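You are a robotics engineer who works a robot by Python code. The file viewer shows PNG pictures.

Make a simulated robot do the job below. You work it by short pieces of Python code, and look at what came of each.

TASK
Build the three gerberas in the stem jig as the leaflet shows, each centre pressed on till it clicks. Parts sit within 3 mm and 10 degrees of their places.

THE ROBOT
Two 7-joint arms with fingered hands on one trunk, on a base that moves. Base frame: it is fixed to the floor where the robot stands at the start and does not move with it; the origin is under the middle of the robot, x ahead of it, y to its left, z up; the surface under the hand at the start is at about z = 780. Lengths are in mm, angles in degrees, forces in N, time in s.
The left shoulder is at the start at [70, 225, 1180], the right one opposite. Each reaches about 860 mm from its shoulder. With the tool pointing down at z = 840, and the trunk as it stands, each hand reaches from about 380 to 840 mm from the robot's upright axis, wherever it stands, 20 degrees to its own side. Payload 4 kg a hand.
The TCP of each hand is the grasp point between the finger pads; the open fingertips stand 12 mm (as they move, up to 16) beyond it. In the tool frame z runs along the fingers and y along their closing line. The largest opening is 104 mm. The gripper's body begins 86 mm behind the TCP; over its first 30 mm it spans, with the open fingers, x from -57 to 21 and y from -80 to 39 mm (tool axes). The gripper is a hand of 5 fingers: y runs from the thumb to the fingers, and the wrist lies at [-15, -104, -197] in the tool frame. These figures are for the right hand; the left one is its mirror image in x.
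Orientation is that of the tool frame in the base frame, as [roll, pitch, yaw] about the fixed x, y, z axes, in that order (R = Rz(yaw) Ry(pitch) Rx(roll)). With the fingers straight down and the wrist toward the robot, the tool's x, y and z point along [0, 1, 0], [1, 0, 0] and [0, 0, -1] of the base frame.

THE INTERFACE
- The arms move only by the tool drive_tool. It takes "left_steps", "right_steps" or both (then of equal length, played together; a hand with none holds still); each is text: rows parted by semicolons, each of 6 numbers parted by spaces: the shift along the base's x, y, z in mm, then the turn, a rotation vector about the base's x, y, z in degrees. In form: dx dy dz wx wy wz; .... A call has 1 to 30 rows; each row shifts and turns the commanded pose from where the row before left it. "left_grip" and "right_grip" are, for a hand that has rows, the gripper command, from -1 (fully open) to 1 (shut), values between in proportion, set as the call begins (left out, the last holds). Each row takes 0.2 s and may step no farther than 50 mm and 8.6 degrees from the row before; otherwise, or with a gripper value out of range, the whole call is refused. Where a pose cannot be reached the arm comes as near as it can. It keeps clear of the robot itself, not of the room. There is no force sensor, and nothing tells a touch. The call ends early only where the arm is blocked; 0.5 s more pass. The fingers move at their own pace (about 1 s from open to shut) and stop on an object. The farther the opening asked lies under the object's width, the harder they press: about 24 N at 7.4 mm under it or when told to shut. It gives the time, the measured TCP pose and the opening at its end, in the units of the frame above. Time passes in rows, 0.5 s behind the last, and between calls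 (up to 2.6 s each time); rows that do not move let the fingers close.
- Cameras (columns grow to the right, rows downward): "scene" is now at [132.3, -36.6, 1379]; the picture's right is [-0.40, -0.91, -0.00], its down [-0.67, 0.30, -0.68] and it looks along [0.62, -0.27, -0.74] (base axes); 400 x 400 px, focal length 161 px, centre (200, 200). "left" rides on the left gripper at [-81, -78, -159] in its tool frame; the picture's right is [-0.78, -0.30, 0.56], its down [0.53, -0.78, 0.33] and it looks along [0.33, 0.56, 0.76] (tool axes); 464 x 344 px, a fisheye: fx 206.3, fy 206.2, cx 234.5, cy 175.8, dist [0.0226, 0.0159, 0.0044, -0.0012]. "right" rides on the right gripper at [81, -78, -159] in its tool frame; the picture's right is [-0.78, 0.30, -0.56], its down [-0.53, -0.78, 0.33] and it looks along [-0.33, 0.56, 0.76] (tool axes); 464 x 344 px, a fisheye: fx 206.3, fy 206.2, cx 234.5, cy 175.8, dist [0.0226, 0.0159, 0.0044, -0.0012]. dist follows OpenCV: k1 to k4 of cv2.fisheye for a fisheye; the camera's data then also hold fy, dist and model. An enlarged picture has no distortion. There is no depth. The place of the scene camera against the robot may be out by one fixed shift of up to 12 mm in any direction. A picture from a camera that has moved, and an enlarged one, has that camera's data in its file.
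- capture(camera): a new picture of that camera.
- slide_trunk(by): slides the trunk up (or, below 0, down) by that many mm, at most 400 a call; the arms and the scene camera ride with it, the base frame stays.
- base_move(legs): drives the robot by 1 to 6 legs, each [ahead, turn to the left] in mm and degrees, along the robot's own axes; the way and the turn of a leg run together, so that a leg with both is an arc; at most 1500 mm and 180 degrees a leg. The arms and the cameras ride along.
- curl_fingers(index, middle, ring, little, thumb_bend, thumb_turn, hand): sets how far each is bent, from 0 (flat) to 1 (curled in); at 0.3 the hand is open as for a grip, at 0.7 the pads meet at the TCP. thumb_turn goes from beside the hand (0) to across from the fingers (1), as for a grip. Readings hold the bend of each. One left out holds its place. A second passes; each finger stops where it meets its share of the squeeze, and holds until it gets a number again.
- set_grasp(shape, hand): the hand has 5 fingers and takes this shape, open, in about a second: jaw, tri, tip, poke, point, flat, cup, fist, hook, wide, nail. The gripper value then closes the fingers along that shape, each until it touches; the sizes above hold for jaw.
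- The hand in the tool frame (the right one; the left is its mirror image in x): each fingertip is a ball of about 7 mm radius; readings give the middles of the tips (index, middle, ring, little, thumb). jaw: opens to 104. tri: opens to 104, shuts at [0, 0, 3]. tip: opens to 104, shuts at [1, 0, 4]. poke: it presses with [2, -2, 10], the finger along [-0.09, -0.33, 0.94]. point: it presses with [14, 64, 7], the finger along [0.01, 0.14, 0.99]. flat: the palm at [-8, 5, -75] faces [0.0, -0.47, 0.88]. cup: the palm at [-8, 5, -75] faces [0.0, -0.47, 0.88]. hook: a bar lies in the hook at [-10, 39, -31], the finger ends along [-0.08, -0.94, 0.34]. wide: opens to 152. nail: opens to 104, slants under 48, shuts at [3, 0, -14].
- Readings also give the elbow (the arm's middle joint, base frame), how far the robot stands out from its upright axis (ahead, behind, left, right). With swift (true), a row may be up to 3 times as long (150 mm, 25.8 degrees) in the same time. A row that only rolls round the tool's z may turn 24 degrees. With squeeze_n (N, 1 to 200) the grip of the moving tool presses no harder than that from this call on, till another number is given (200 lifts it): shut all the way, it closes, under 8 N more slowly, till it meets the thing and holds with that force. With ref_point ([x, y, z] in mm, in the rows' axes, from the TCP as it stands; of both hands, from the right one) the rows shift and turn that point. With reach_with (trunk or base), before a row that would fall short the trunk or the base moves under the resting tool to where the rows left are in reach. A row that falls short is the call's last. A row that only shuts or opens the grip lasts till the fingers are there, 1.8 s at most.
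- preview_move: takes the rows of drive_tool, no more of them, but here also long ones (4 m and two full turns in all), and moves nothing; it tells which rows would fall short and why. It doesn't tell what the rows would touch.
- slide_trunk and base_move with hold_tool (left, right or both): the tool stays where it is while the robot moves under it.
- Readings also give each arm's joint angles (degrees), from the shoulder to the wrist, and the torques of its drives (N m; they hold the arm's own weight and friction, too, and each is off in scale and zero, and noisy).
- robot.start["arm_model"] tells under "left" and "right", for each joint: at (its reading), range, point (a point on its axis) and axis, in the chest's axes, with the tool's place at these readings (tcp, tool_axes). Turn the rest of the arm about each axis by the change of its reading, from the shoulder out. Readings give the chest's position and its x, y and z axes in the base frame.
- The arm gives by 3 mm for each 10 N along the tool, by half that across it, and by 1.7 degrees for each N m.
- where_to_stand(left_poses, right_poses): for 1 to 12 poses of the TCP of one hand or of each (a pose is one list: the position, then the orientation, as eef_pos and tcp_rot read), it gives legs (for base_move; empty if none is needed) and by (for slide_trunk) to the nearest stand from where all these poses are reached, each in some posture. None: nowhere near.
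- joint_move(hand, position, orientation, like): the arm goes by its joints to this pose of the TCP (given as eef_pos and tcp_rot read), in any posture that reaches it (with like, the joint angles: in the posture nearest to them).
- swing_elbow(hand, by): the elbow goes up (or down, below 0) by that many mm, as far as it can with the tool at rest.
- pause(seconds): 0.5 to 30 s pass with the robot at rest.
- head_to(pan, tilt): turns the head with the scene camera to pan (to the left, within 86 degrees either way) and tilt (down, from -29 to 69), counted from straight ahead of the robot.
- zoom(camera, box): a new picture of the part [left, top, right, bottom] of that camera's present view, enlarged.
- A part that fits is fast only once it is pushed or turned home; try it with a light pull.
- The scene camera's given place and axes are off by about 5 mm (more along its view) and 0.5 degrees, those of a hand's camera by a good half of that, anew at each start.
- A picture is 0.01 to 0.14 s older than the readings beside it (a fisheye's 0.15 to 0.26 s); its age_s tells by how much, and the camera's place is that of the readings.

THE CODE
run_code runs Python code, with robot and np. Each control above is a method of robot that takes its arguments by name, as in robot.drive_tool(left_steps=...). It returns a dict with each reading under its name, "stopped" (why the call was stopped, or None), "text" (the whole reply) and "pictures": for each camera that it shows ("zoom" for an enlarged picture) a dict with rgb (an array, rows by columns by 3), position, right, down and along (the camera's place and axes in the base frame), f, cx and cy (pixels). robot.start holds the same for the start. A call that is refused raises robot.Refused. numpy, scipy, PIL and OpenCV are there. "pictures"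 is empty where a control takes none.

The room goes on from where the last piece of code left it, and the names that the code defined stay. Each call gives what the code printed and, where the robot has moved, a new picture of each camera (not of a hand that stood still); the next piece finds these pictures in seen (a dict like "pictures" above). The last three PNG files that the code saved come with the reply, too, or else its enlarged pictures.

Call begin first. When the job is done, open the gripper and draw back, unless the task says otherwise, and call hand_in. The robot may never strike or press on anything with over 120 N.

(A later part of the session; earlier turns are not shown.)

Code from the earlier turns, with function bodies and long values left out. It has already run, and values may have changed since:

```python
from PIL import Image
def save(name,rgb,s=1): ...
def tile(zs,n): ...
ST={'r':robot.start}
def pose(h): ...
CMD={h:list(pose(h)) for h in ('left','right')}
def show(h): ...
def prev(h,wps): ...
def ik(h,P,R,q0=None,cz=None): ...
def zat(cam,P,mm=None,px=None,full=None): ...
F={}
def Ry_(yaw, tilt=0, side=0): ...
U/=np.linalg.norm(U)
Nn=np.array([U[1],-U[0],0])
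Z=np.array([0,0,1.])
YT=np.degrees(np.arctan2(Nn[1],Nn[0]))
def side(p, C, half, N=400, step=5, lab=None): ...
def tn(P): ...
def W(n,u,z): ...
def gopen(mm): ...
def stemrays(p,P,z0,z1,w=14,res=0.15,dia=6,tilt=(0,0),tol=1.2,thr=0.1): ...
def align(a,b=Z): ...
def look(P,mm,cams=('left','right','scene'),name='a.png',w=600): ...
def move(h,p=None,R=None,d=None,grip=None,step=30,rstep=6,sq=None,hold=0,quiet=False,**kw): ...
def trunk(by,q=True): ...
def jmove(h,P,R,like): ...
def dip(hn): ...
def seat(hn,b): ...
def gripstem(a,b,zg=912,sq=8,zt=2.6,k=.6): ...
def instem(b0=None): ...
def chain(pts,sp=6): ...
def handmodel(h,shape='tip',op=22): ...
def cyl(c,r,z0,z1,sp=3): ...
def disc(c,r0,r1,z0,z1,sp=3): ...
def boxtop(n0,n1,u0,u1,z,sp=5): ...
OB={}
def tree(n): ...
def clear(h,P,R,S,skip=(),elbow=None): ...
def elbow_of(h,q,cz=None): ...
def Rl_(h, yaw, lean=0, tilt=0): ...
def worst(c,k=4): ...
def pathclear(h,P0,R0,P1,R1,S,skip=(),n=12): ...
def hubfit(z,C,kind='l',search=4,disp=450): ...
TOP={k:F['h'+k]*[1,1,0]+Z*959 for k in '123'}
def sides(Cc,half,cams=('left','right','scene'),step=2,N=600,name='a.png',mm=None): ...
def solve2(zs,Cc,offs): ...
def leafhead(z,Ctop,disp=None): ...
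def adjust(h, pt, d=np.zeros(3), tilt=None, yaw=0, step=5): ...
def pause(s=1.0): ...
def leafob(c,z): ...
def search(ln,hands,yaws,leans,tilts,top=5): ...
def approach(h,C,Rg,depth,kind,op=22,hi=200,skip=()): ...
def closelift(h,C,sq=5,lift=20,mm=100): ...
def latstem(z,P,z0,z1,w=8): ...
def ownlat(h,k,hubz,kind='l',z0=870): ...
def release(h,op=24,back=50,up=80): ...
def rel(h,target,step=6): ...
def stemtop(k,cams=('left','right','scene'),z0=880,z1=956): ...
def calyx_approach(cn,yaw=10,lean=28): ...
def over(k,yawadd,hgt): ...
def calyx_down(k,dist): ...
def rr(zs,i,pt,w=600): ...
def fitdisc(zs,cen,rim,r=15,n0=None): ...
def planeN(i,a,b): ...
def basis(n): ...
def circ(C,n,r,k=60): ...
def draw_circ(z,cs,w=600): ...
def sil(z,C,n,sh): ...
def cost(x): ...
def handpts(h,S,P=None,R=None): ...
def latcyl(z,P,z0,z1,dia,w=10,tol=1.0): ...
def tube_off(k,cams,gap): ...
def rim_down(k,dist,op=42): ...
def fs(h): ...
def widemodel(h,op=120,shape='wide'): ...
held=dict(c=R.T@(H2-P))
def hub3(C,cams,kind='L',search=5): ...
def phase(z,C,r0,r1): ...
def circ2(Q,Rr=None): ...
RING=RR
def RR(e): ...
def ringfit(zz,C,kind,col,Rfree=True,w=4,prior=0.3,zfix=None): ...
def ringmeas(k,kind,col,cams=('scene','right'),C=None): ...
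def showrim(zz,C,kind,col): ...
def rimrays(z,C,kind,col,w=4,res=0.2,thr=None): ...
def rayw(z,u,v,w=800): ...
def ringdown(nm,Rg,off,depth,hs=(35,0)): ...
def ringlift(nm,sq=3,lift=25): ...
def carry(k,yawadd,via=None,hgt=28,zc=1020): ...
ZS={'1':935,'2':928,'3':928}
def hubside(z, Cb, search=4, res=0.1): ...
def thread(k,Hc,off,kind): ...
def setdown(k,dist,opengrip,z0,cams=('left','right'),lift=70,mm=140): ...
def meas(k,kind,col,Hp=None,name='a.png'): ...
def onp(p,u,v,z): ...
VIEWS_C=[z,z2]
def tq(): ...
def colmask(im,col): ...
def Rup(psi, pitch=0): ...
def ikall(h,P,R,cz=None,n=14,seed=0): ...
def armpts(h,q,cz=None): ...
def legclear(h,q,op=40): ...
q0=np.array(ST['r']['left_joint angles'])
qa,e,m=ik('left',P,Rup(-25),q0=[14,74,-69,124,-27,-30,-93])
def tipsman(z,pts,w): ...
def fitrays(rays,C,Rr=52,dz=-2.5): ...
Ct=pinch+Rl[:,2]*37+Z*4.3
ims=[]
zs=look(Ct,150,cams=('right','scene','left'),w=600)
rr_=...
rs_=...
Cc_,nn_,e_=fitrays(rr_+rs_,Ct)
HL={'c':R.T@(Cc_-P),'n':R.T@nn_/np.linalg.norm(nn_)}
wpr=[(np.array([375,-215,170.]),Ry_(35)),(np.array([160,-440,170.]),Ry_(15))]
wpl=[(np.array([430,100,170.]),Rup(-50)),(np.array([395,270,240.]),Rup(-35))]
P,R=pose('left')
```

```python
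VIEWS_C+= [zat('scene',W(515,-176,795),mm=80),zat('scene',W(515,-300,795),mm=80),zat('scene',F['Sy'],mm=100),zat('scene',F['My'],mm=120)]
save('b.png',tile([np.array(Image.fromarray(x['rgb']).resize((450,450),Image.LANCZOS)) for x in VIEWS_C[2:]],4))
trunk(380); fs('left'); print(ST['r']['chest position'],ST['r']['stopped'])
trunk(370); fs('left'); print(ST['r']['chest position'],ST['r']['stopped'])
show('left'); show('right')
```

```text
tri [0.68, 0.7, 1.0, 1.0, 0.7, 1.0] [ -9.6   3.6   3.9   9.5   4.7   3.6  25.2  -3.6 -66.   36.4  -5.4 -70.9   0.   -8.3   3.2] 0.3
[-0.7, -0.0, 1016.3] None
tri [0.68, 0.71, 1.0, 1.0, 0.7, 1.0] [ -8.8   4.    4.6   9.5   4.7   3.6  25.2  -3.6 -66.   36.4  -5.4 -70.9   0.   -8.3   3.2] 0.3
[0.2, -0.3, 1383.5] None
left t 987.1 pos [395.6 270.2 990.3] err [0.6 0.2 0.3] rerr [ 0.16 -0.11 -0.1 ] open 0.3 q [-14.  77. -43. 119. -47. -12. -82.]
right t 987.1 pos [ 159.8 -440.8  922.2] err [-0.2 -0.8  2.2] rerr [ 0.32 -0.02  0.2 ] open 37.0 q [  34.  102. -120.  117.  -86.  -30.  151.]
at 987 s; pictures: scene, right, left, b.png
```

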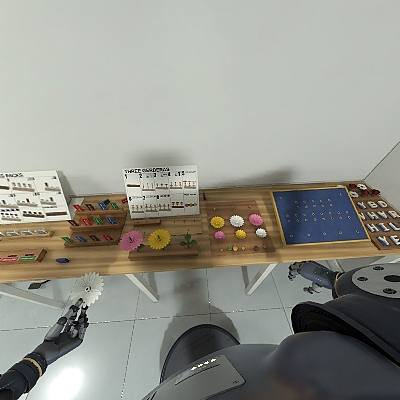

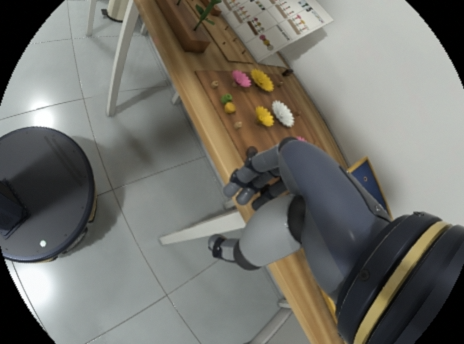

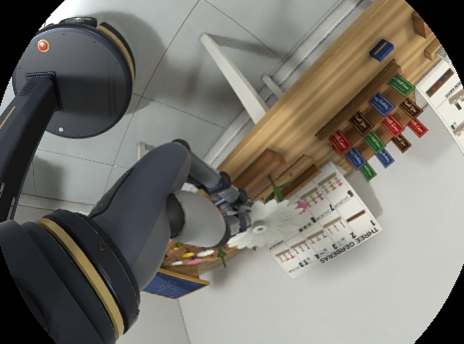

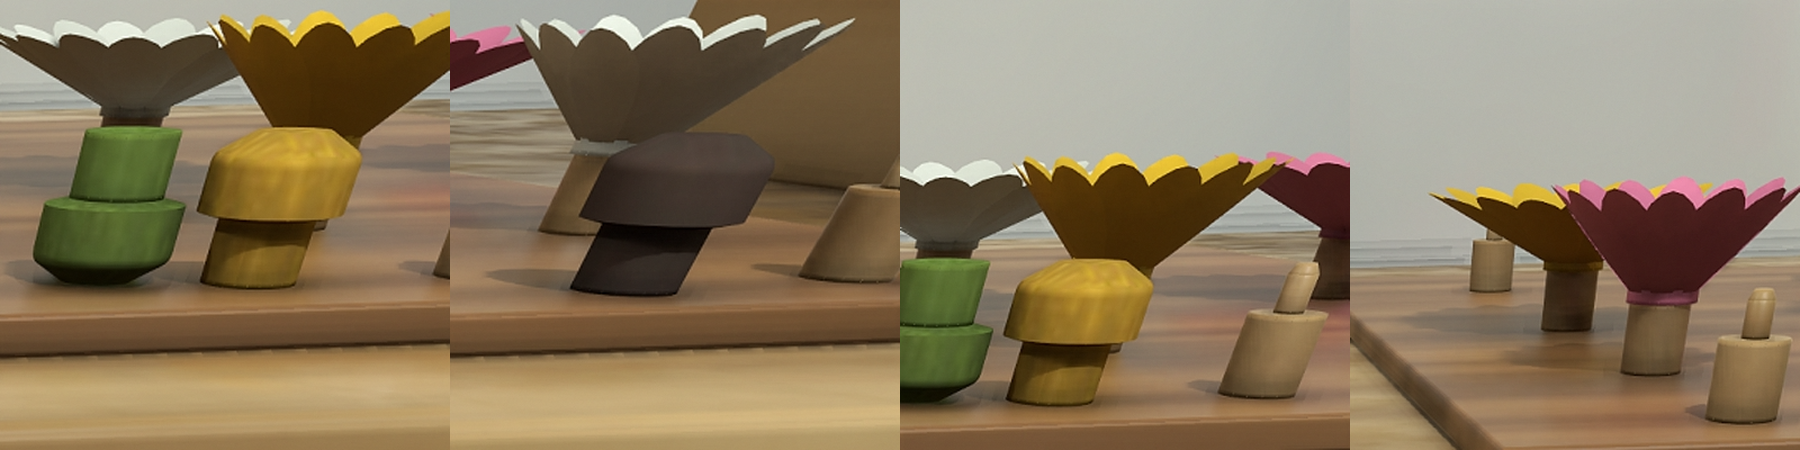

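```python
def sideview(z,C,half,N=600,step=2):
    return side(z,C,half,N,step)[0]
save('a.png',tile([sideview(VIEWS_C[4],F['Sy'],32),sideview(VIEWS_C[5],F['Sp'],32),sideview(VIEWS_C[5],F['My'],45)],3))
for P,yaw,tl_ in ((W(590,-110,912),50,48),(W(560,-130,912),60,48),(W(600,-130,912),40,48)):
    R=Ry_(YT+yaw,tl_); q,e,m=ik('right',P,R,q0=[20,50,-40,90,100,-70,-60]); cam=P+R@[81,-78,-159]
    d=TOP['3']-cam; dc=R.T@d/np.linalg.norm(d)
    print(q,e,m,'cam',tn(cam),'offaxis',np.degrees(np.arccos(dc@[-0.33,0.56,0.76])).round(),worst(clear('right',P,R,widemodel('right',37),elbow=elbow_of('right',q))))
for psi in (-50,-35):
    Rt=align(Rup(psi)@HL['n']).T@Rup(psi); P=TOP['3']-Z*27-Rt@HL['c']; q,e,m=ik('left',P,Rt,q0=[41,13,-90,102,-8,-65,-109])
    print(psi,Rt@HL['n'],q,e,m,worst(clear('left',P,Rt,handmodel('left','tri',25),elbow=elbow_of('left',q)),6))
```

```text
[  -3.   10.   24.   74.  104.  -56. -103.] 0.0 33 cam [ 418.45 -188.43  960.43] offaxis 35.0 [('Sp', 70.7), ('My', 89.2), ('Sy', 97.4), ('table', 98.7)]
[  -3.   15.   25.   71.  105.  -69. -104.] 0.0 38 cam [ 404.68 -237.03  960.43] offaxis 27.0 [('Sp', 70.6), ('Sy', 89.0), ('table', 98.7), ('My', 109.4)]
[  -5.    8.   26.   78.  105.  -47. -104.] 0.0 31 cam [ 417.44 -177.45  960.43] offaxis 44.0 [('Sp', 68.7), ('My', 86.9), ('Sy', 87.4), ('table', 98.7)]
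-50 [-0. -0.  1.] [  56.   19. -105.   90.   23.  -30. -120.] 0.0 42 [('stem3', 19.1), ('cal3', 20.6), ('leaf3', 34.9), ('L2', 52.3), ('leaf2', 64.6), ('jig', 75.3)]
-35 [-0. -0.  1.] [  43.   15.  -93.   92.    9.  -47. -110.] 0.0 38 [('stem3', 19.7), ('cal3', 21.2), ('leaf3', 39.8), ('L2', 63.4), ('leaf2', 75.6), ('jig', 77.1)]
at 987 s; pictures: a.png
```

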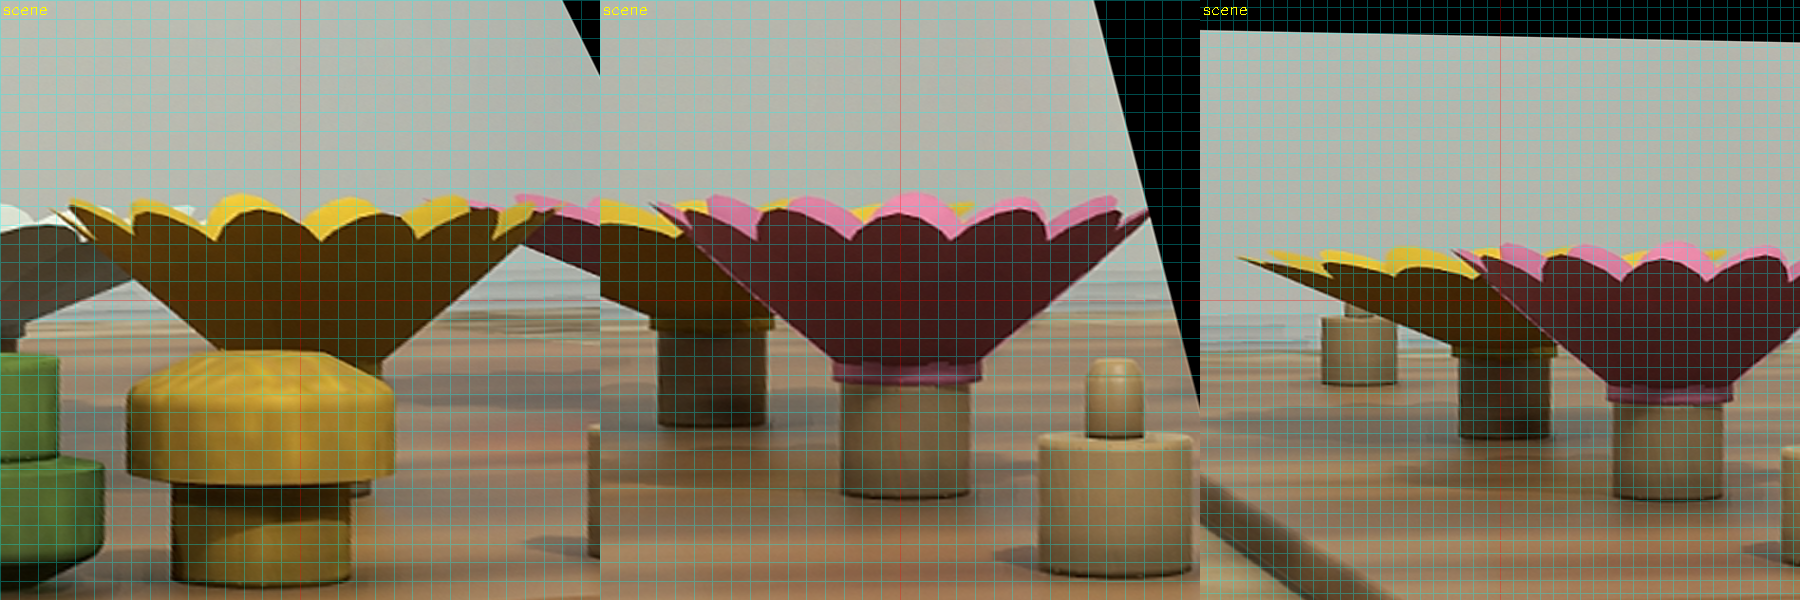

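```python
RING['M']=(40,6.2,18); RING['S']=(26.7,9.9,14)
POr=W(590,-115,914); ROr=Ry_(YT+50,48)
wp=[(np.array([260,-400,980.]),Ry_(15)),(W(520,-220,1000),Ry_(YT+40,10)),(W(590,-130,970),Ry_(YT+50,35)),(POr,ROr)]
prev('right',wp)
for P,R in wp: move('right',P,R,step=20,rstep=4); print(tn(np.array(ST['r']['right_elbow'])))
pause(0.8)
a,b=stemtop('3',('right','scene'),928,956)
zs=sides(F['h3']*[1,1,0]+Z*935,40,cams=('right','scene'),step=5)
```

```text
every row is in reach
right fingertips at the last pose, as now bent (base frame): [[529.0, -296.0, 934.0], [537.0, -310.0, 934.0], [544.0, -326.0, 937.0], [545.0, -343.0, 947.0], [501.0, -319.0, 895.0]]
right t 988.9 pos [ 259.6 -399.8  983.5] err [-0.4  0.2  3.5] rerr [0.36 0.2  0.2 ] open 37.0 q [ 27. 106. -92. 129. -38. -18. 112.]
[ 225.   -499.47 1444.5 ]
right t 991.0 pos [ 412.6 -385.6 1003.8] err [ 0.12 -0.04  3.8 ] rerr [ 0.19  0.07 -0.06] open 37.0 q [ 14.  92. -57. 116.   4. -10.  74.]
[ 265.95 -490.32 1383.5 ]
right t 993.6 pos [ 509.9 -326.   973.8] err [ 0.71 -0.84  3.8 ] rerr [-0.31 -0.06  0.24] open 37.0 q [  81.   64. -143.   94.  -91.  -43.  173.]
[ 382.98 -413.   1346.7 ]
['right hand out of reach, approached as far as the arm can: row 3 (row 3: joint 3, 7 at its end (1 is at the shoulder); short by 15.0 mm and 3.0 degrees)']
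right t 994.9 pos [ 509.8 -315.9  945.2] err [0. 0. 0.] rerr [0. 0. 0.] open 37.0 q [  74.   57. -146.   86.  -87.  -58.  172.]
Traceback (most recent call last):
  File "code174", line 6, in <module>
    for P,R in wp: move('right',P,R,step=20,rstep=4); print(tn(np.array(ST['r']['right_elbow'])))
                   ~~~~^^^^^^^^^^^^^^^^^^^^^^^^^^^^^
  File "code33", line 15, in move
    print(bad); pause(0.5); sync(h); OFF[h]=np.zeros(3); show(h); raise RuntimeError('stopped')
                                                                  ^^^^^^^^^^^^^^^^^^^^^^^^^^^^^
RuntimeError: stopped
at 995 s; pictures: scene, right, left
```

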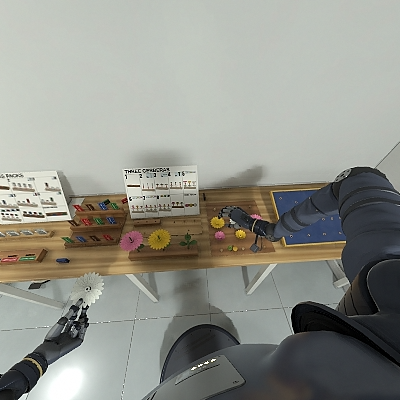

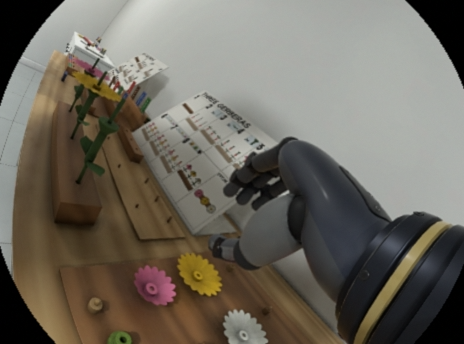

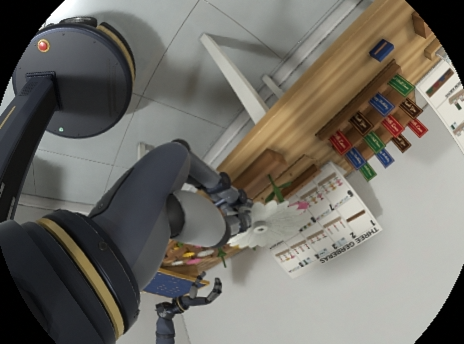

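```python
move('right',W(590,-220,1100),Ry_(YT+45,20),step=20,rstep=4)
q0=np.array(ST['r']['right_joint angles']); P=W(600,-220,1100); R=Ry_(YT+50,35)
qa,e,m=ik('right',P,R,q0=[20,50,-20,90,100,-60,-70]); print(qa,e,m)
for t in np.linspace(0,1,7):
    P_,R_,el,wr,cam=armpts('right',q0+(qa-q0)*t); print(tn(P_),tn(el),tn(cam))
```

```text
['right hand out of reach, approached as far as the arm can: row 6 (row 6: joint 3, 7 at its end (1 is at the shoulder); short by 20.0 mm and 2.0 degrees)']
right t 997.1 pos [ 493.3 -360.2 1023.6] err [0. 0. 0.] rerr [0. 0. 0.] open 37.0 q [  94.   78. -145.  103.  -94.  -28.  173.]
Traceback (most recent call last):
  File "code175", line 2, in <module>
    move('right',W(590,-220,1100),Ry_(YT+45,20),step=20,rstep=4)
    ~~~~^^^^^^^^^^^^^^^^^^^^^^^^^^^^^^^^^^^^^^^^^^^^^^^^^^^^^^^^
  File "code33", line 15, in move
    print(bad); pause(0.5); sync(h); OFF[h]=np.zeros(3); show(h); raise RuntimeError('stopped')
                                                                  ^^^^^^^^^^^^^^^^^^^^^^^^^^^^^
RuntimeError: stopped
at 997 s; pictures: scene, right
```

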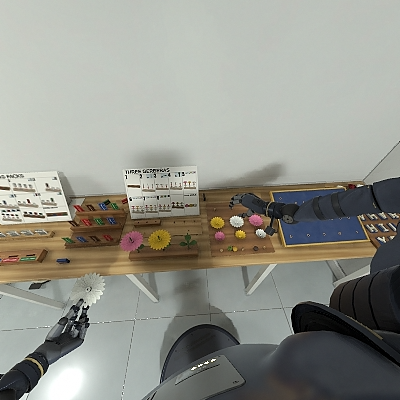

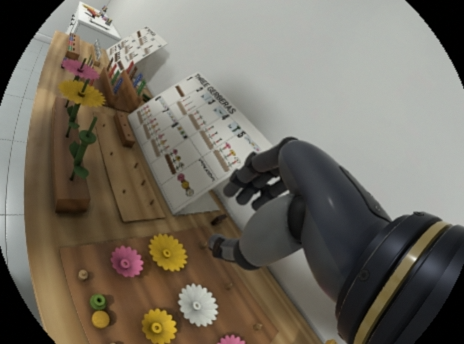

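```python
q0=np.array(ST['r']['right_joint angles']); P=W(590,-300,1080); R=Ry_(YT+45,25)
qa,e,m=ik('right',P,R,q0=[20,50,-20,90,100,-60,-70]); print(qa,e,m)
for t in np.linspace(0,1,9):
    P_,R_,el,wr,cam=armpts('right',q0+(qa-q0)*t); print(tn(P_),tn(el),tn(cam),worst(clear('right',P_,R_,widemodel('right',37),elbow=el),2))
```

```text
[-14.  38.  38.  98.  87. -65. -53.] 0.0 46
[ 588.22 -168.62 1023.29] [ 329.57 -458.96 1378.83] [ 426.95 -220.41 1119.41] [('Sy', 186.1), ('Sp', 190.5)]
[ 662.53 -118.76 1083.07] [ 353.19 -439.88 1360.62] [ 477.95 -156.19 1132.61] [('leaflet', 232.5), ('stem3', 238.7)]
[ 713.99  -92.43 1126.14] [ 367.97 -421.61 1331.31] [ 520.85  -97.63 1150.57] [('leaflet', 202.5), ('stem3', 224.1)]
[ 742.17  -93.52 1138.82] [ 370.8  -406.32 1294.01] [ 552.37  -61.63 1168.57] [('leaflet', 182.3), ('stem3', 218.9)]
[ 744.49 -113.09 1120.73] [ 359.65 -395.63 1252.74] [ 568.13  -56.39 1180.79] [('leaflet', 175.8), ('stem3', 230.1)]
[ 721.73 -140.69 1087.61] [ 333.61 -390.37 1211.99] [ 565.02  -83.08 1187.85] [('leaflet', 190.7), ('stem3', 250.3)]
[ 682.56 -175.2  1060.88] [ 292.84 -390.44 1176.51] [ 543.32 -142.35 1193.02] [('leaflet', 227.6), ('Mw', 235.1)]
[ 637.78 -225.51 1055.06] [ 238.67 -394.82 1151.09] [ 501.68 -232.39 1194.19] [('Sy', 224.6), ('Mw', 229.0)]
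[ 589.5  -301.8  1076.95] [ 173.78 -401.59 1140.23] [ 434.68 -340.11 1188.7 ] [('board', 224.2), ('Sw', 241.6)]
at 997 s; pictures: none, as the robot has not moved
```

```python
jmove('right',P,R,qa)
move('right',W(590,-130,990),Ry_(YT+50,40),step=20,rstep=4); move('right',POr,ROr,step=15,rstep=4); pause(0.8)
fs('left')
a,b=stemtop('3',('right','scene'),928,956); TOP['3']=a
zs=sides(F['h3']*[1,1,0]+Z*935,40,cams=('right','scene'),step=5)
```

```text
right t 1003.7 pos [ 451.  -485.1 1079.6] err [ 0.34 -0.33 -0.4 ] rerr [-0.   -0.   -0.26] open 37.0 q [-14.  38.  38.  98.  87. -65. -52.]
right t 1006.3 pos [ 510.2 -324.2  989.9] err [ 1.01  0.96 -0.1 ] rerr [-0.15  0.26 -0.06] open 37.0 q [ -7.  17.  22.  94.  88. -52. -74.]
right t 1007.8 pos [ 517.  -310.5  912.9] err [ 2.65  0.58 -1.1 ] rerr [-0.04 -0.14  0.04] open 37.0 q [  -4.   13.   21.   74.  108.  -54. -105.]
tri [0.7, 0.71, 1.0, 1.0, 0.69, 1.0] [ -8.4   4.6   3.2   9.3   5.6   2.9  25.2  -3.6 -66.   36.4  -5.4 -70.9   0.6  -8.3   3.9] 0.3
3 top-hole [ 2.24 -4.83] tilt% [ 0.86 -6.02] [(56, 0.0, 0.06), (13, 0.02, 0.12)]
right ex [ 0.93 -0.37] elev 6 dist 268
scene ex [ 0.12 -0.99] elev 60 dist 751
at 1009 s; pictures: scene, right, left, a.png
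```

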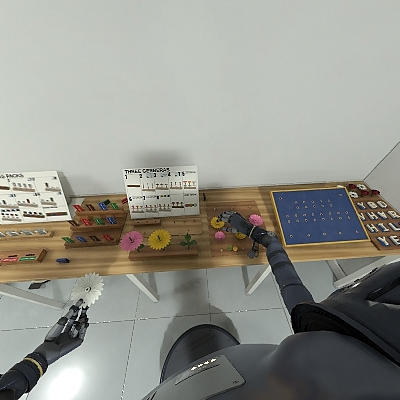

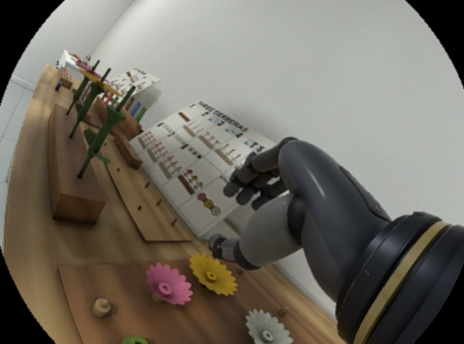

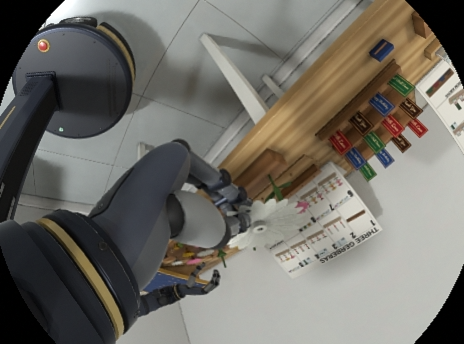

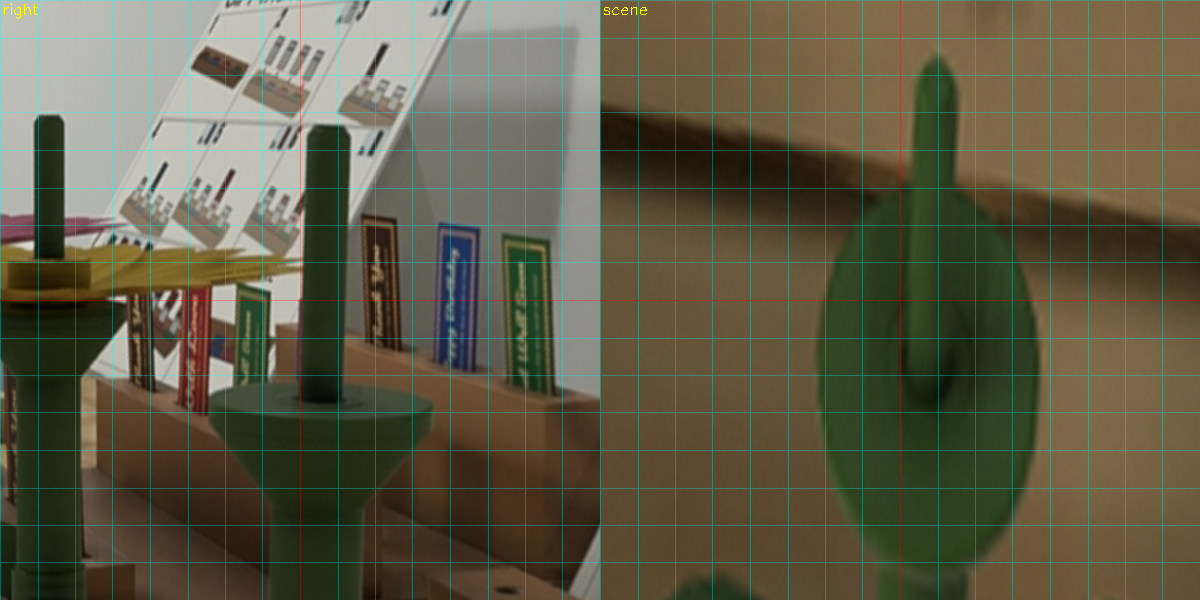

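```python
h='left'; psi=-42
Rt=align(Rup(psi)@HL['n']).T@Rup(psi); held.clear(); held.update(c=HL['c'].copy())
P1=W(400,200,1040); P2=TOP['3']+Z*75-Rt@held['c']
prev(h,[(P1,Rt),(P2,Rt),(P2-Z*100,Rt)])
move(h,P1,Rt,step=15,rstep=3); move(h,P2,Rt,step=15); pause(0.5)
rel(h,TOP['3']+Z*32-Rt@held['c'],step=8); fs(h)
C=pose(h)[0]+pose(h)[1]@held['c']
zs=look(C,140,name='b.png')
zs2=sides(TOP['3']+Z*15,30,cams=('right',),step=2,N=700)
```

```text
every row is in reach
left fingertips at the last pose, as now bent (base frame): [[489.0, -101.0, 925.0], [477.0, -114.0, 927.0], [419.0, -79.0, 951.0], [408.0, -85.0, 956.0], [486.0, -107.0, 938.0]]
left t 1012.2 pos [ 445.9   50.6 1039.6] err [ 1.5   0.52 -0.4 ] rerr [0.13 0.04 0.09] open 0.3 q [  44.   50.  -82.  126.   28.  -46. -131.]
left t 1015.0 pos [ 482.9 -103.5 1029.7] err [ 1.95  1.56 -0.83] rerr [ 0.06 -0.03  0.11] open 0.3 q [  47.   21.  -83.  107.   24.  -56. -127.]
left miss [-0.9  -0.59 -0.33]
tri [0.69, 0.7, 1.0, 1.0, 0.7, 1.0] [ -9.2   3.7   5.    9.5   5.5   4.3  25.2  -3.6 -66.   36.4  -5.4 -70.9   0.6  -8.3   3.9] 0.3
right ex [ 0.92 -0.39] elev -2 dist 263
at 1018 s; pictures: scene, left, b.png, a.png
```

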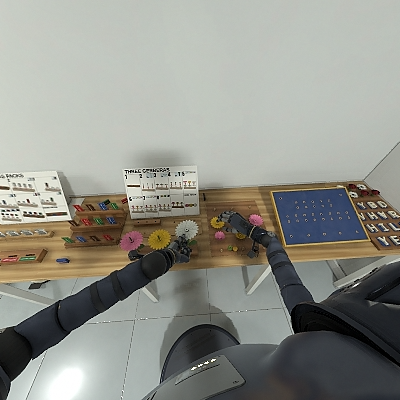

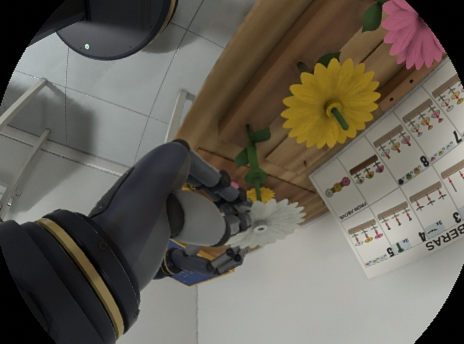

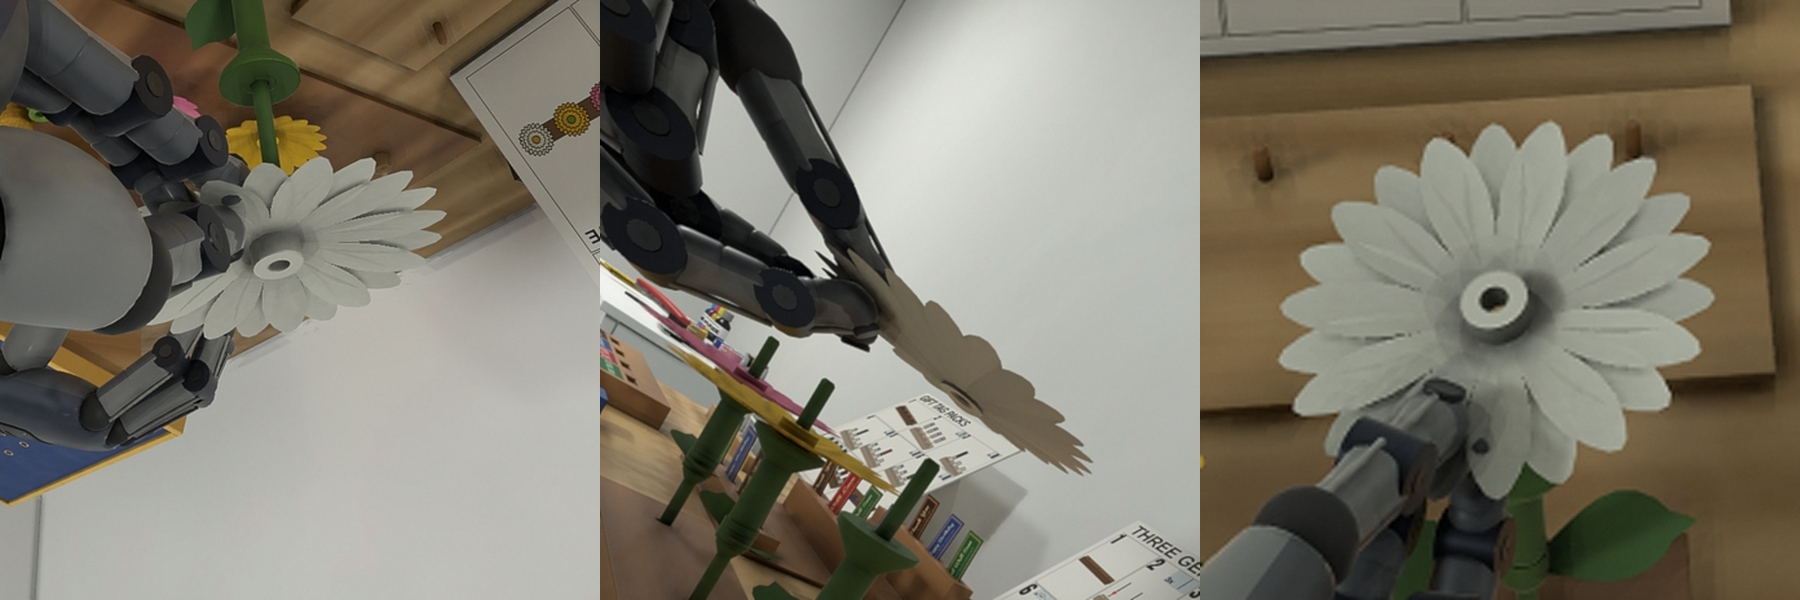

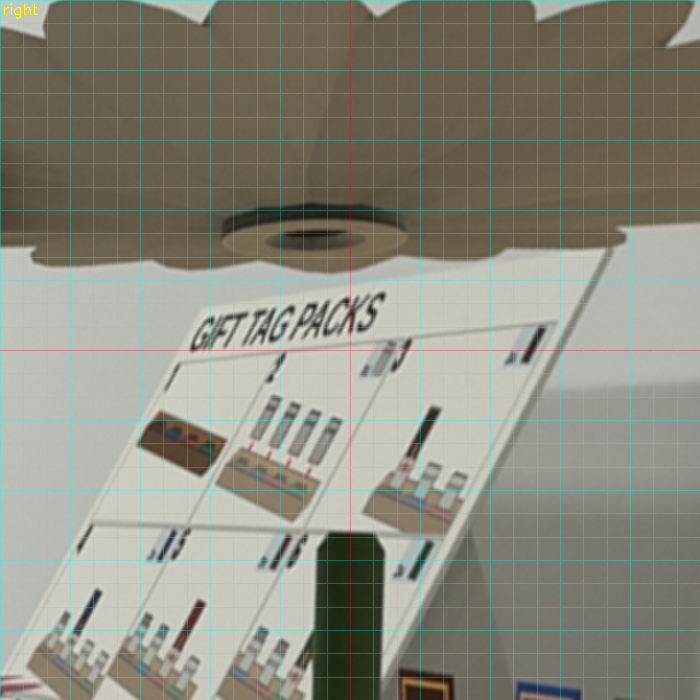

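```python
def ring3(C,kind,col,cams,mm=None):
    zz={c:zat(c,C,mm=mm or RING[kind][0]*2.7) for c in cams}; return zz
rs_=tipsman(zs[2],[(294,122),(356,122),(406,136),(452,158),(488,196),(510,241),(515,297),(499,353),(470,403),(420,448),(296,498),(94,411),(80,360),(80,306),(98,254),(132,207),(178,170),(233,139)],600)
rl_=tipsman(zs[0],[(322,157),(375,159),(412,172),(437,190),(446,214),(442,238),(424,261),(400,284),(370,301),(333,321),(294,332),(250,338),(208,339),(173,334),(265,163)],600)
Cc_,nn_,e_=fitrays(rs_+rl_,C,51.5,-2); P,R=pose(h); print(tn(Cc_-TOP['3']),tn(nn_),e_)
Cc2,nn2,e_=fitrays(rs_,TOP['3']+Z*33.5,51.5,-2); print(tn(Cc2-TOP['3']),tn(nn2),e_)
```

```text
[-2.01  1.08 35.25] [0.02 0.14 1.  ] [ 0.1 -0.1 -0.6  0.2  0.2  0.7  0.9  0.6  0.8  0.2 -0.1  0.3 -0.1  0.4  0.6  0.3 -0.5 -0.1 -0.4  0.6  0.5  1.1  0.9  0.9 -0.5 -0.3 -1.5  1.1  0.8 -0.1  0.
 -0.1 -0.2]
[-4.22  0.56 38.77] [0.03 0.12 1.  ] [ 0.4  0.1 -0.5  0.1 -0.1  0.1  0.2 -0.2  0.2 -0.2  0.   0.2 -0.3  0.1  0.2  0.1 -0.6 -0. ]
at 1018 s; pictures: none, as the robot has not moved
```

```python
Hb=TOP['3']-3.4*Nn-0.3*U+Z*25.3
adjust(h,Hb,d=(TOP['3']+Z*7-Hb),tilt=(1.0*Nn+14*U)/100); show(h); fs(h)
def meas2(k,obs,Hp,half=16):
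    zl=zat(obs,TOP[k]+Z*(Hp[2]-9-959)/2,mm=60); Cb=TOP[k]*[1,1,0]+Z*(Hp[2]-9)
    (xl,dzl,tll),exl=hubside(zl,Cb)
    r_=stemrays(zl,TOP[k],950,957,w=8,tol=1.0); d=TOP[k]-zl['position']; d[2]=0; d/=np.linalg.norm(d)
    xs=np.median([(o+dd*((TOP[k]-o)@d)/(dd@d)-TOP[k])@exl for o,dd in r_]) if len(r_)>3 else 0
    zt=Cb[2]+dzl+9; H0=Hp*[1,1,0]+Z*zt
    zsn=zat('scene',H0,mm=45); d=TOP[k]-zsn['position']; d[2]=0; d/=np.linalg.norm(d); exs=np.array([d[1],-d[0],0])
    Hh,sc,dd=hubfit(zsn,H0,'L',4,disp=600); lh=(Hh-TOP[k])@exs
    off=np.r_[np.linalg.solve(np.array([exl[:2],exs[:2]]),[xl-xs,lh]),0]
    print('side: hub %.2f stem %.2f gap %.1f tilt %.1f | scene hub %.2f sc %.2f'%(xl,xs,zt-9-959,tll,lh,sc),'off',tn(off)[:2],'scene hub',tn(Hh-TOP[k]))
    im,_=side(zl,TOP[k]+Z*(zt-9-959)/2,half,600,2); save('a.png',tile([im,dd],2))
    return TOP[k]*[1,1,0]+off+Z*zt,off
Hc,off=meas2('3','right',TOP['3']+Z*16,half=20)
zs=look(Hc,140,name='b.png')
```

```text
left t 1019.7 pos [ 482.8 -106.7  970.6] err [ 0.83  1.08 -1.12] rerr [-0.2   0.06 -0.05] open 0.3 q [  43.   17.  -86.   98.   16.  -56. -129.]
tri [0.69, 0.7, 1.0, 1.0, 0.7, 1.0] [ -9.2   3.7   5.    9.5   5.5   4.3  25.2  -3.6 -66.   36.4  -5.4 -70.9   0.6  -8.3   3.9] 0.3
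side: hub -0.05 stem -0.24 gap 6.5 tilt 0.0 | scene hub 0.26 sc 0.26 off [ 0.1  -0.25] scene hub [ 1.68 -0.08 15.45]
at 1020 s; pictures: scene, left, a.png, b.png
```

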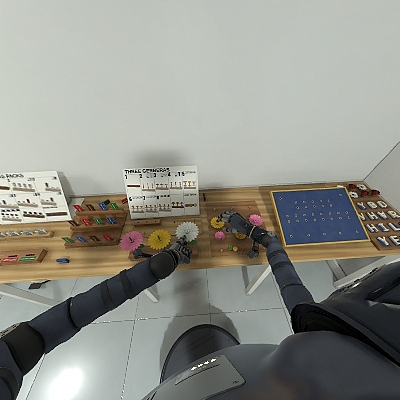

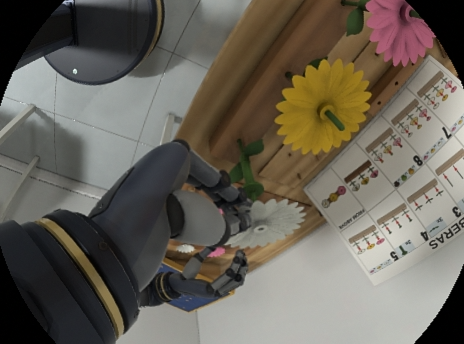

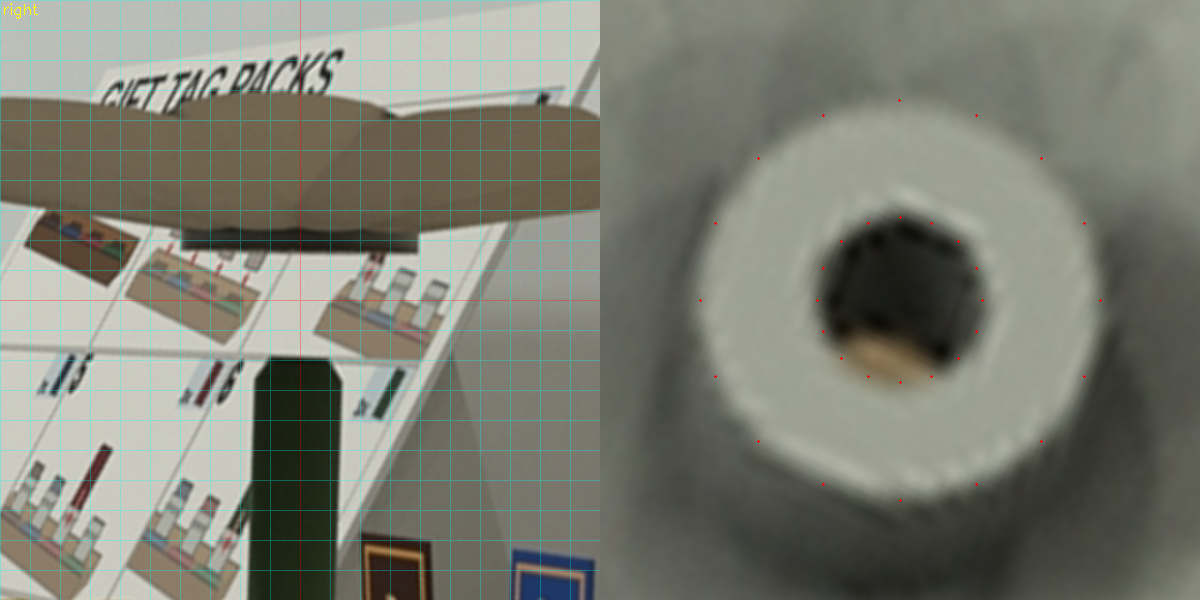

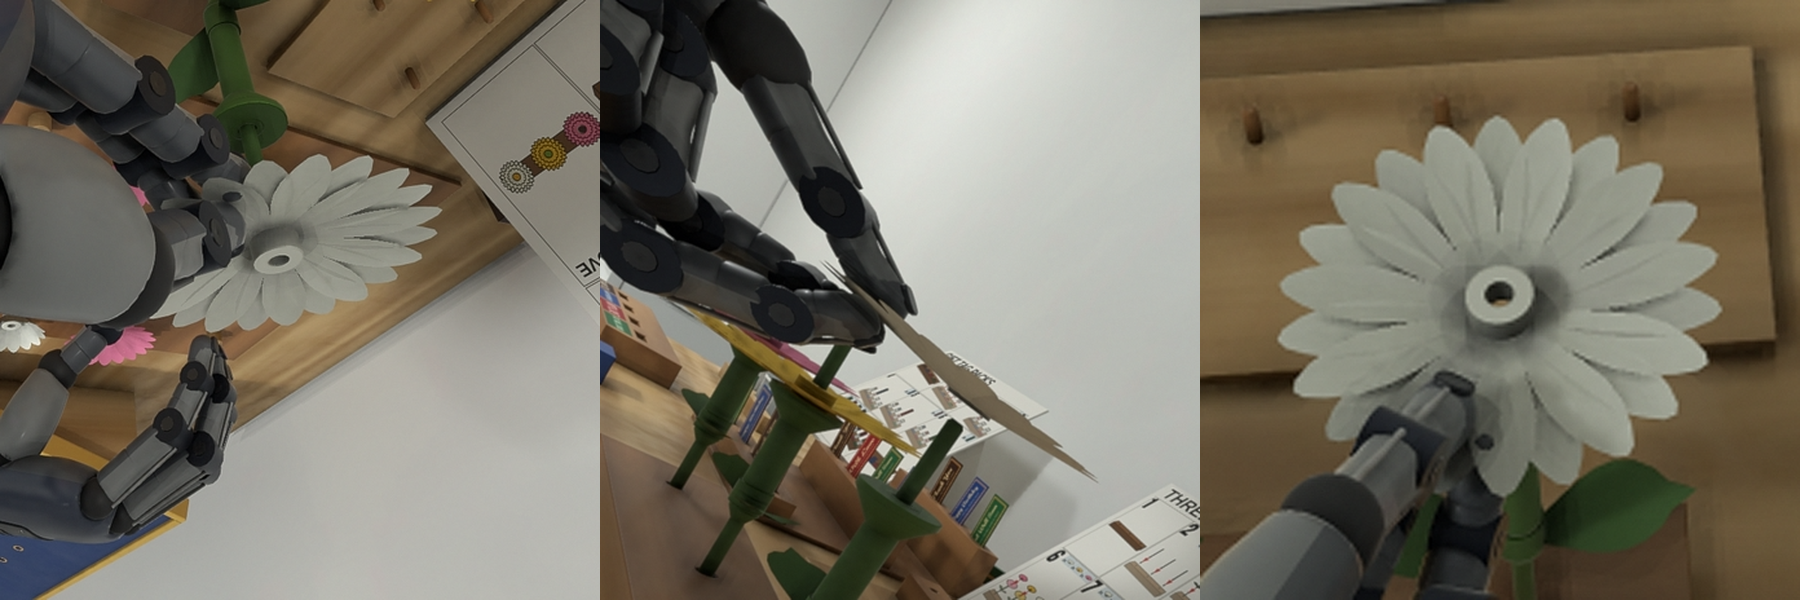

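```python
tq(); move(h,d=-Z*14,step=2,quiet=True); pause(0.6); tq()
zs=look(TOP['3'],140,name='b.png')
zs=sides(TOP['3']-Z*5,25,cams=('right',),step=2,N=600)
```

```text
[11.73 -4.04  5.43  3.81 -0.43  0.57 -0.09] [ 482.8 -106.7  970.6] [-9.2  3.7  5.   0.6 -8.3  3.9]
[11.35 -4.05  5.39  3.87 -0.41  0.6  -0.09] [ 482.9 -106.2  957.1] [-9.2  3.7  5.   0.6 -8.3  3.9]
right ex [ 0.92 -0.39] elev 2 dist 263
at 1022 s; pictures: scene, left, b.png, a.png
```

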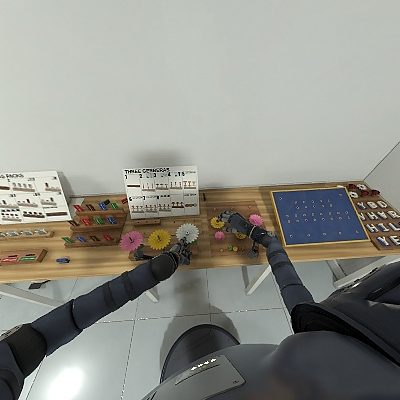

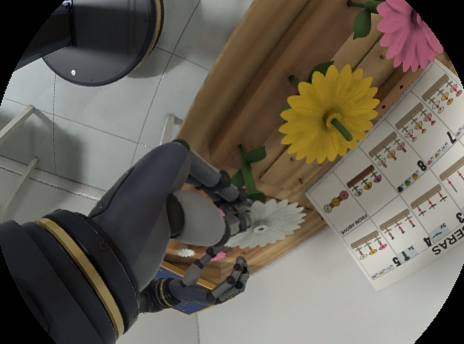

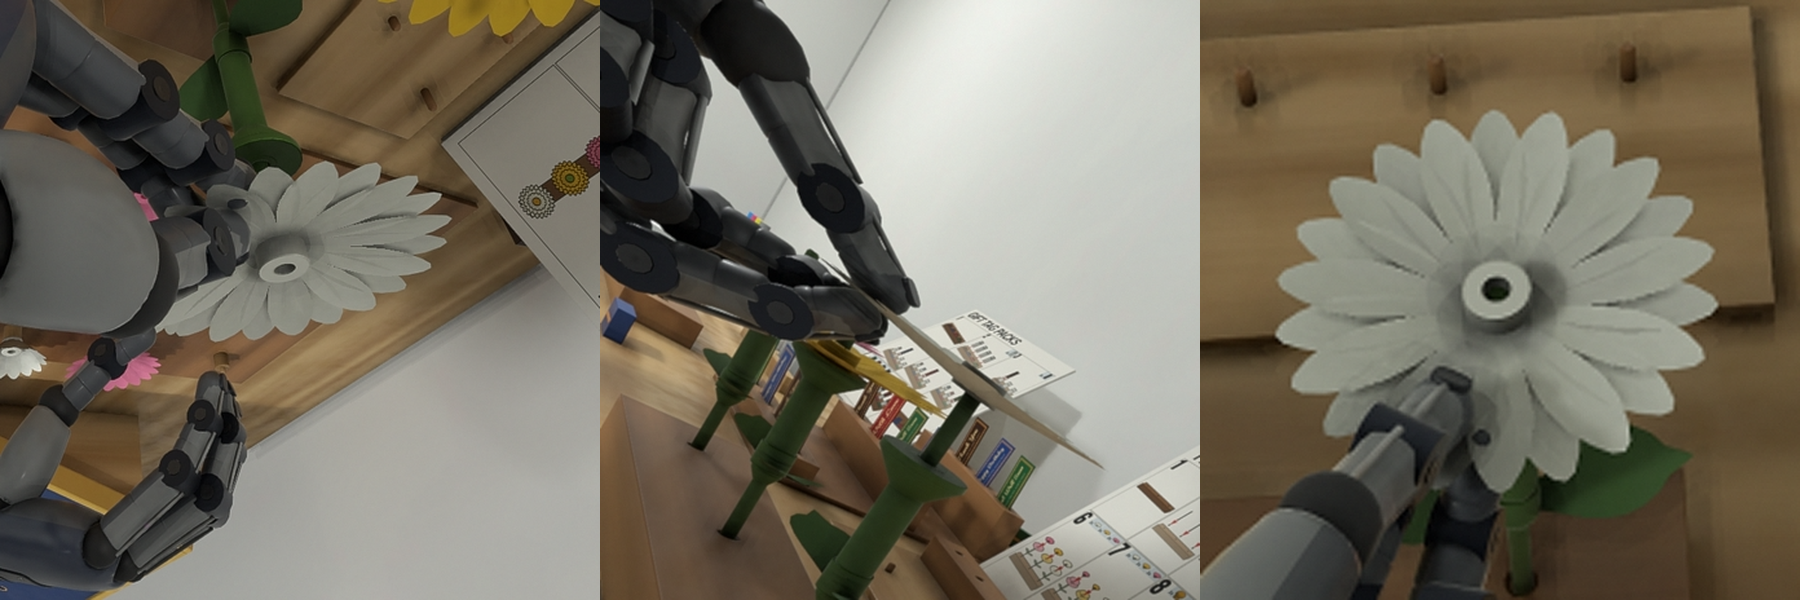

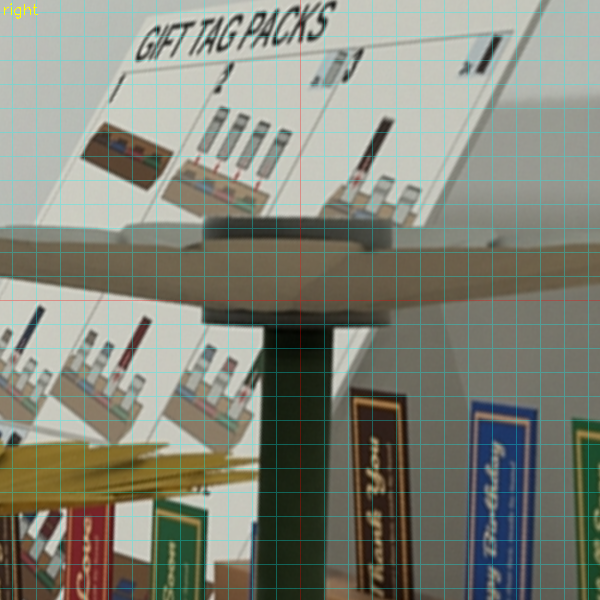

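```python
e=(F['h3']-0.5*Nn-0.7*U-TOP['3'])*[1,1,0]
move(h,d=-Z*27+e*0.85,step=3,quiet=True); pause(0.6); tq()
a,b=stemtop('3',('right','left','scene'),938,957)
zs=look(TOP['3']-Z*25,140,name='b.png')
zs=sides(F['h3']*[1,1,0]+Z*938,28,cams=('right','scene'),step=2,N=600)
```

```text
[11.19 -3.9   5.19  3.86 -0.41  0.6  -0.08] [ 481.5 -102.1  929.9] [-8.6  4.1  3.9  0.6 -8.3  3.9]
3 top-hole [ 0.66 -0.73] tilt% [ 1.28 -0.09] [(38, 0.16, 0.06), (38, 0.18, 0.04), (38, -0.19, 0.04)]
right ex [ 0.93 -0.37] elev 5 dist 268
scene ex [ 0.12 -0.99] elev 59 dist 748
at 1025 s; pictures: scene, left, b.png, a.png
```

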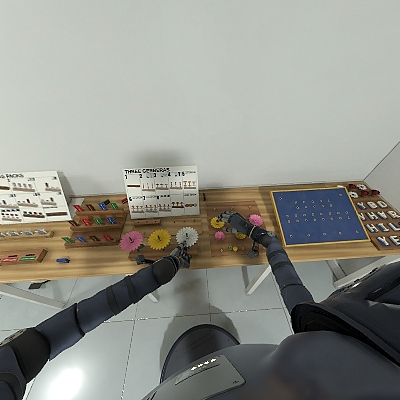

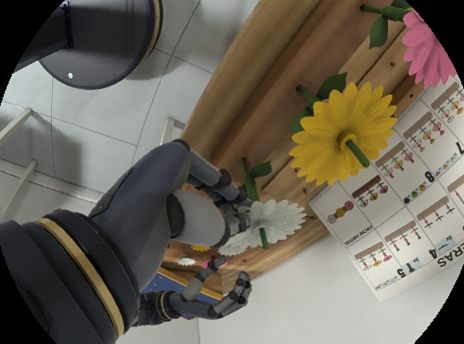

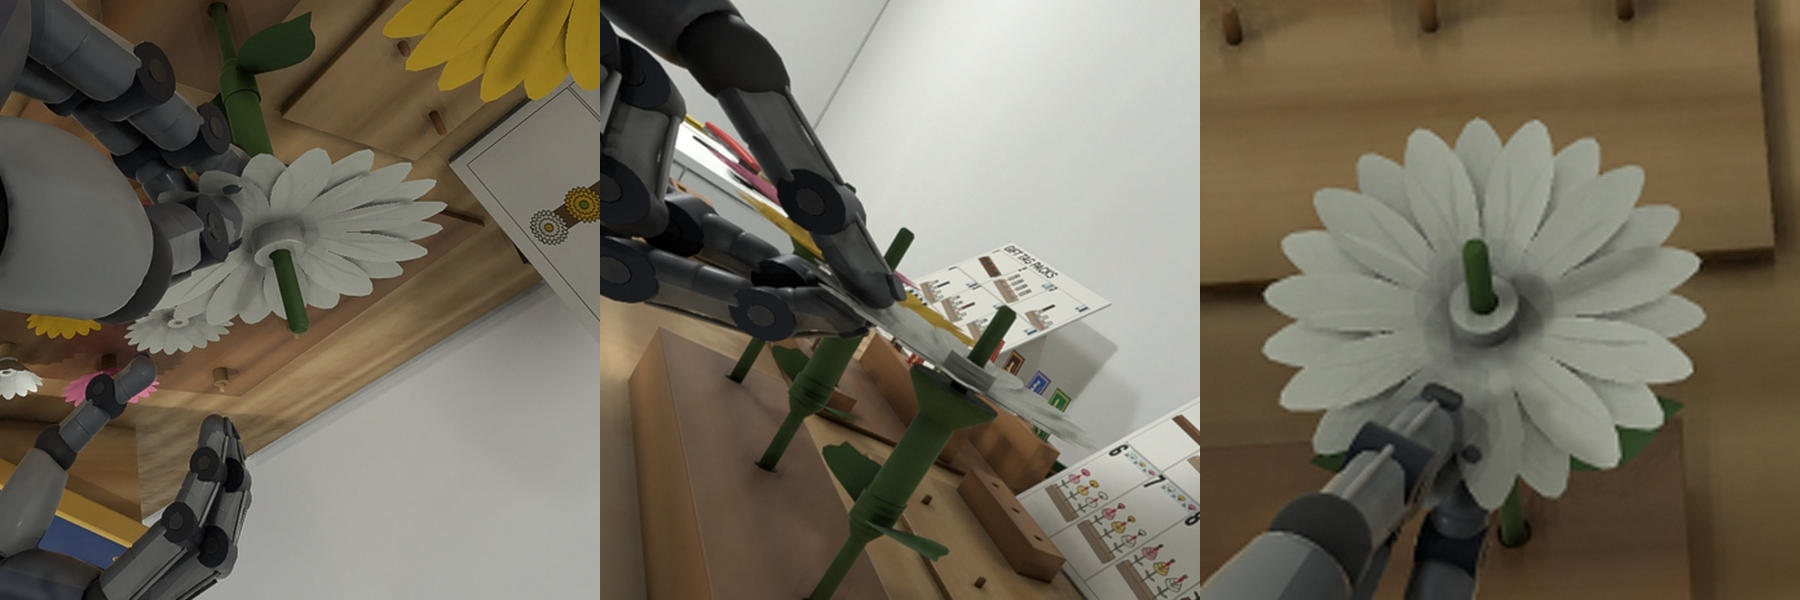

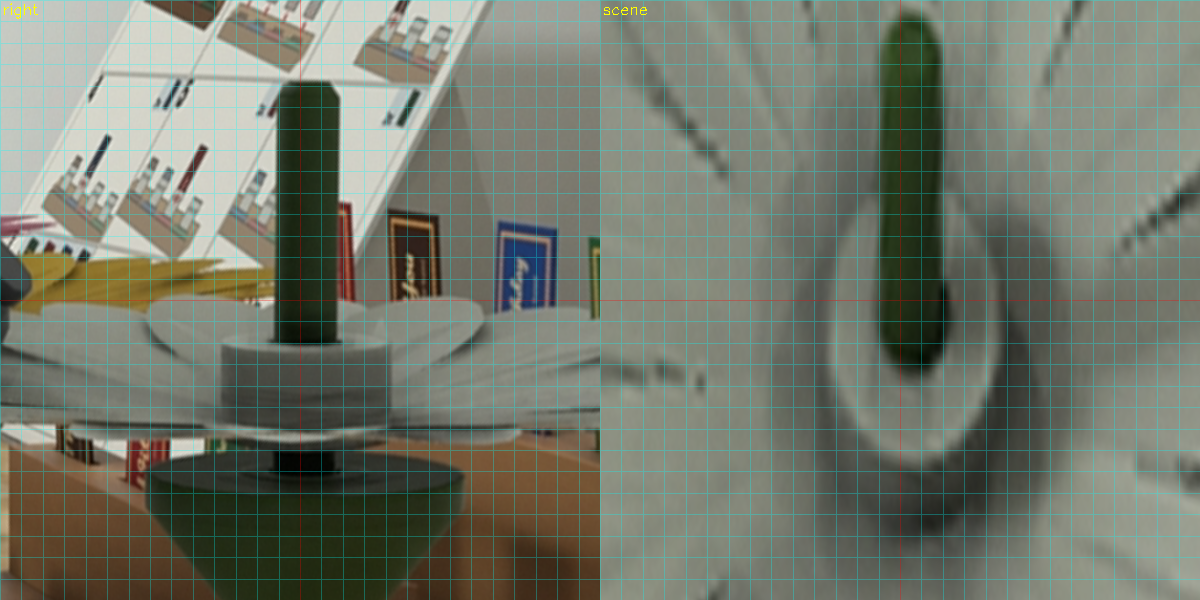

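```python
move(h,d=-Z*2.8-0.9*Nn,step=1.5,quiet=True); pause(0.5)
move(h,grip=gopen(22),hold=4,quiet=True); pause(0.5); fs(h)
zb=CMD[h][1][:,2]*[1,1,0]; zb/=np.linalg.norm(zb)
zs0=look(TOP['3']-Z*25-zb*25,140,name='b.png')
move(h,d=-zb*20+Z*1,step=4,quiet=True); move(h,d=-zb*50,step=10,quiet=True); pause(0.8)
a,b=stemtop('3',('right','left','scene'),938,957); TOP['3']=a
zs=look(TOP['3']-Z*25,140)
OB['L3']=disc(F['h3'],8,52,926,931); ZS['3']=935
```

```text
tri [0.62, 0.61, 0.95, 0.96, 0.62, 1.0] [ -8.3  18.    4.5   8.4  18.1   4.2  25.   -6.8 -55.2  36.4  -8.7 -61.6   0.6 -18.4   3.6] 21.4
3 top-hole [ 2.65 -3.91] tilt% [ 1.32 -0.16] [(38, 0.19, 0.12), (38, 0.22, 0.05), (38, -0.35, 0.16)]
at 1033 s; pictures: scene, left, b.png, a.png
```

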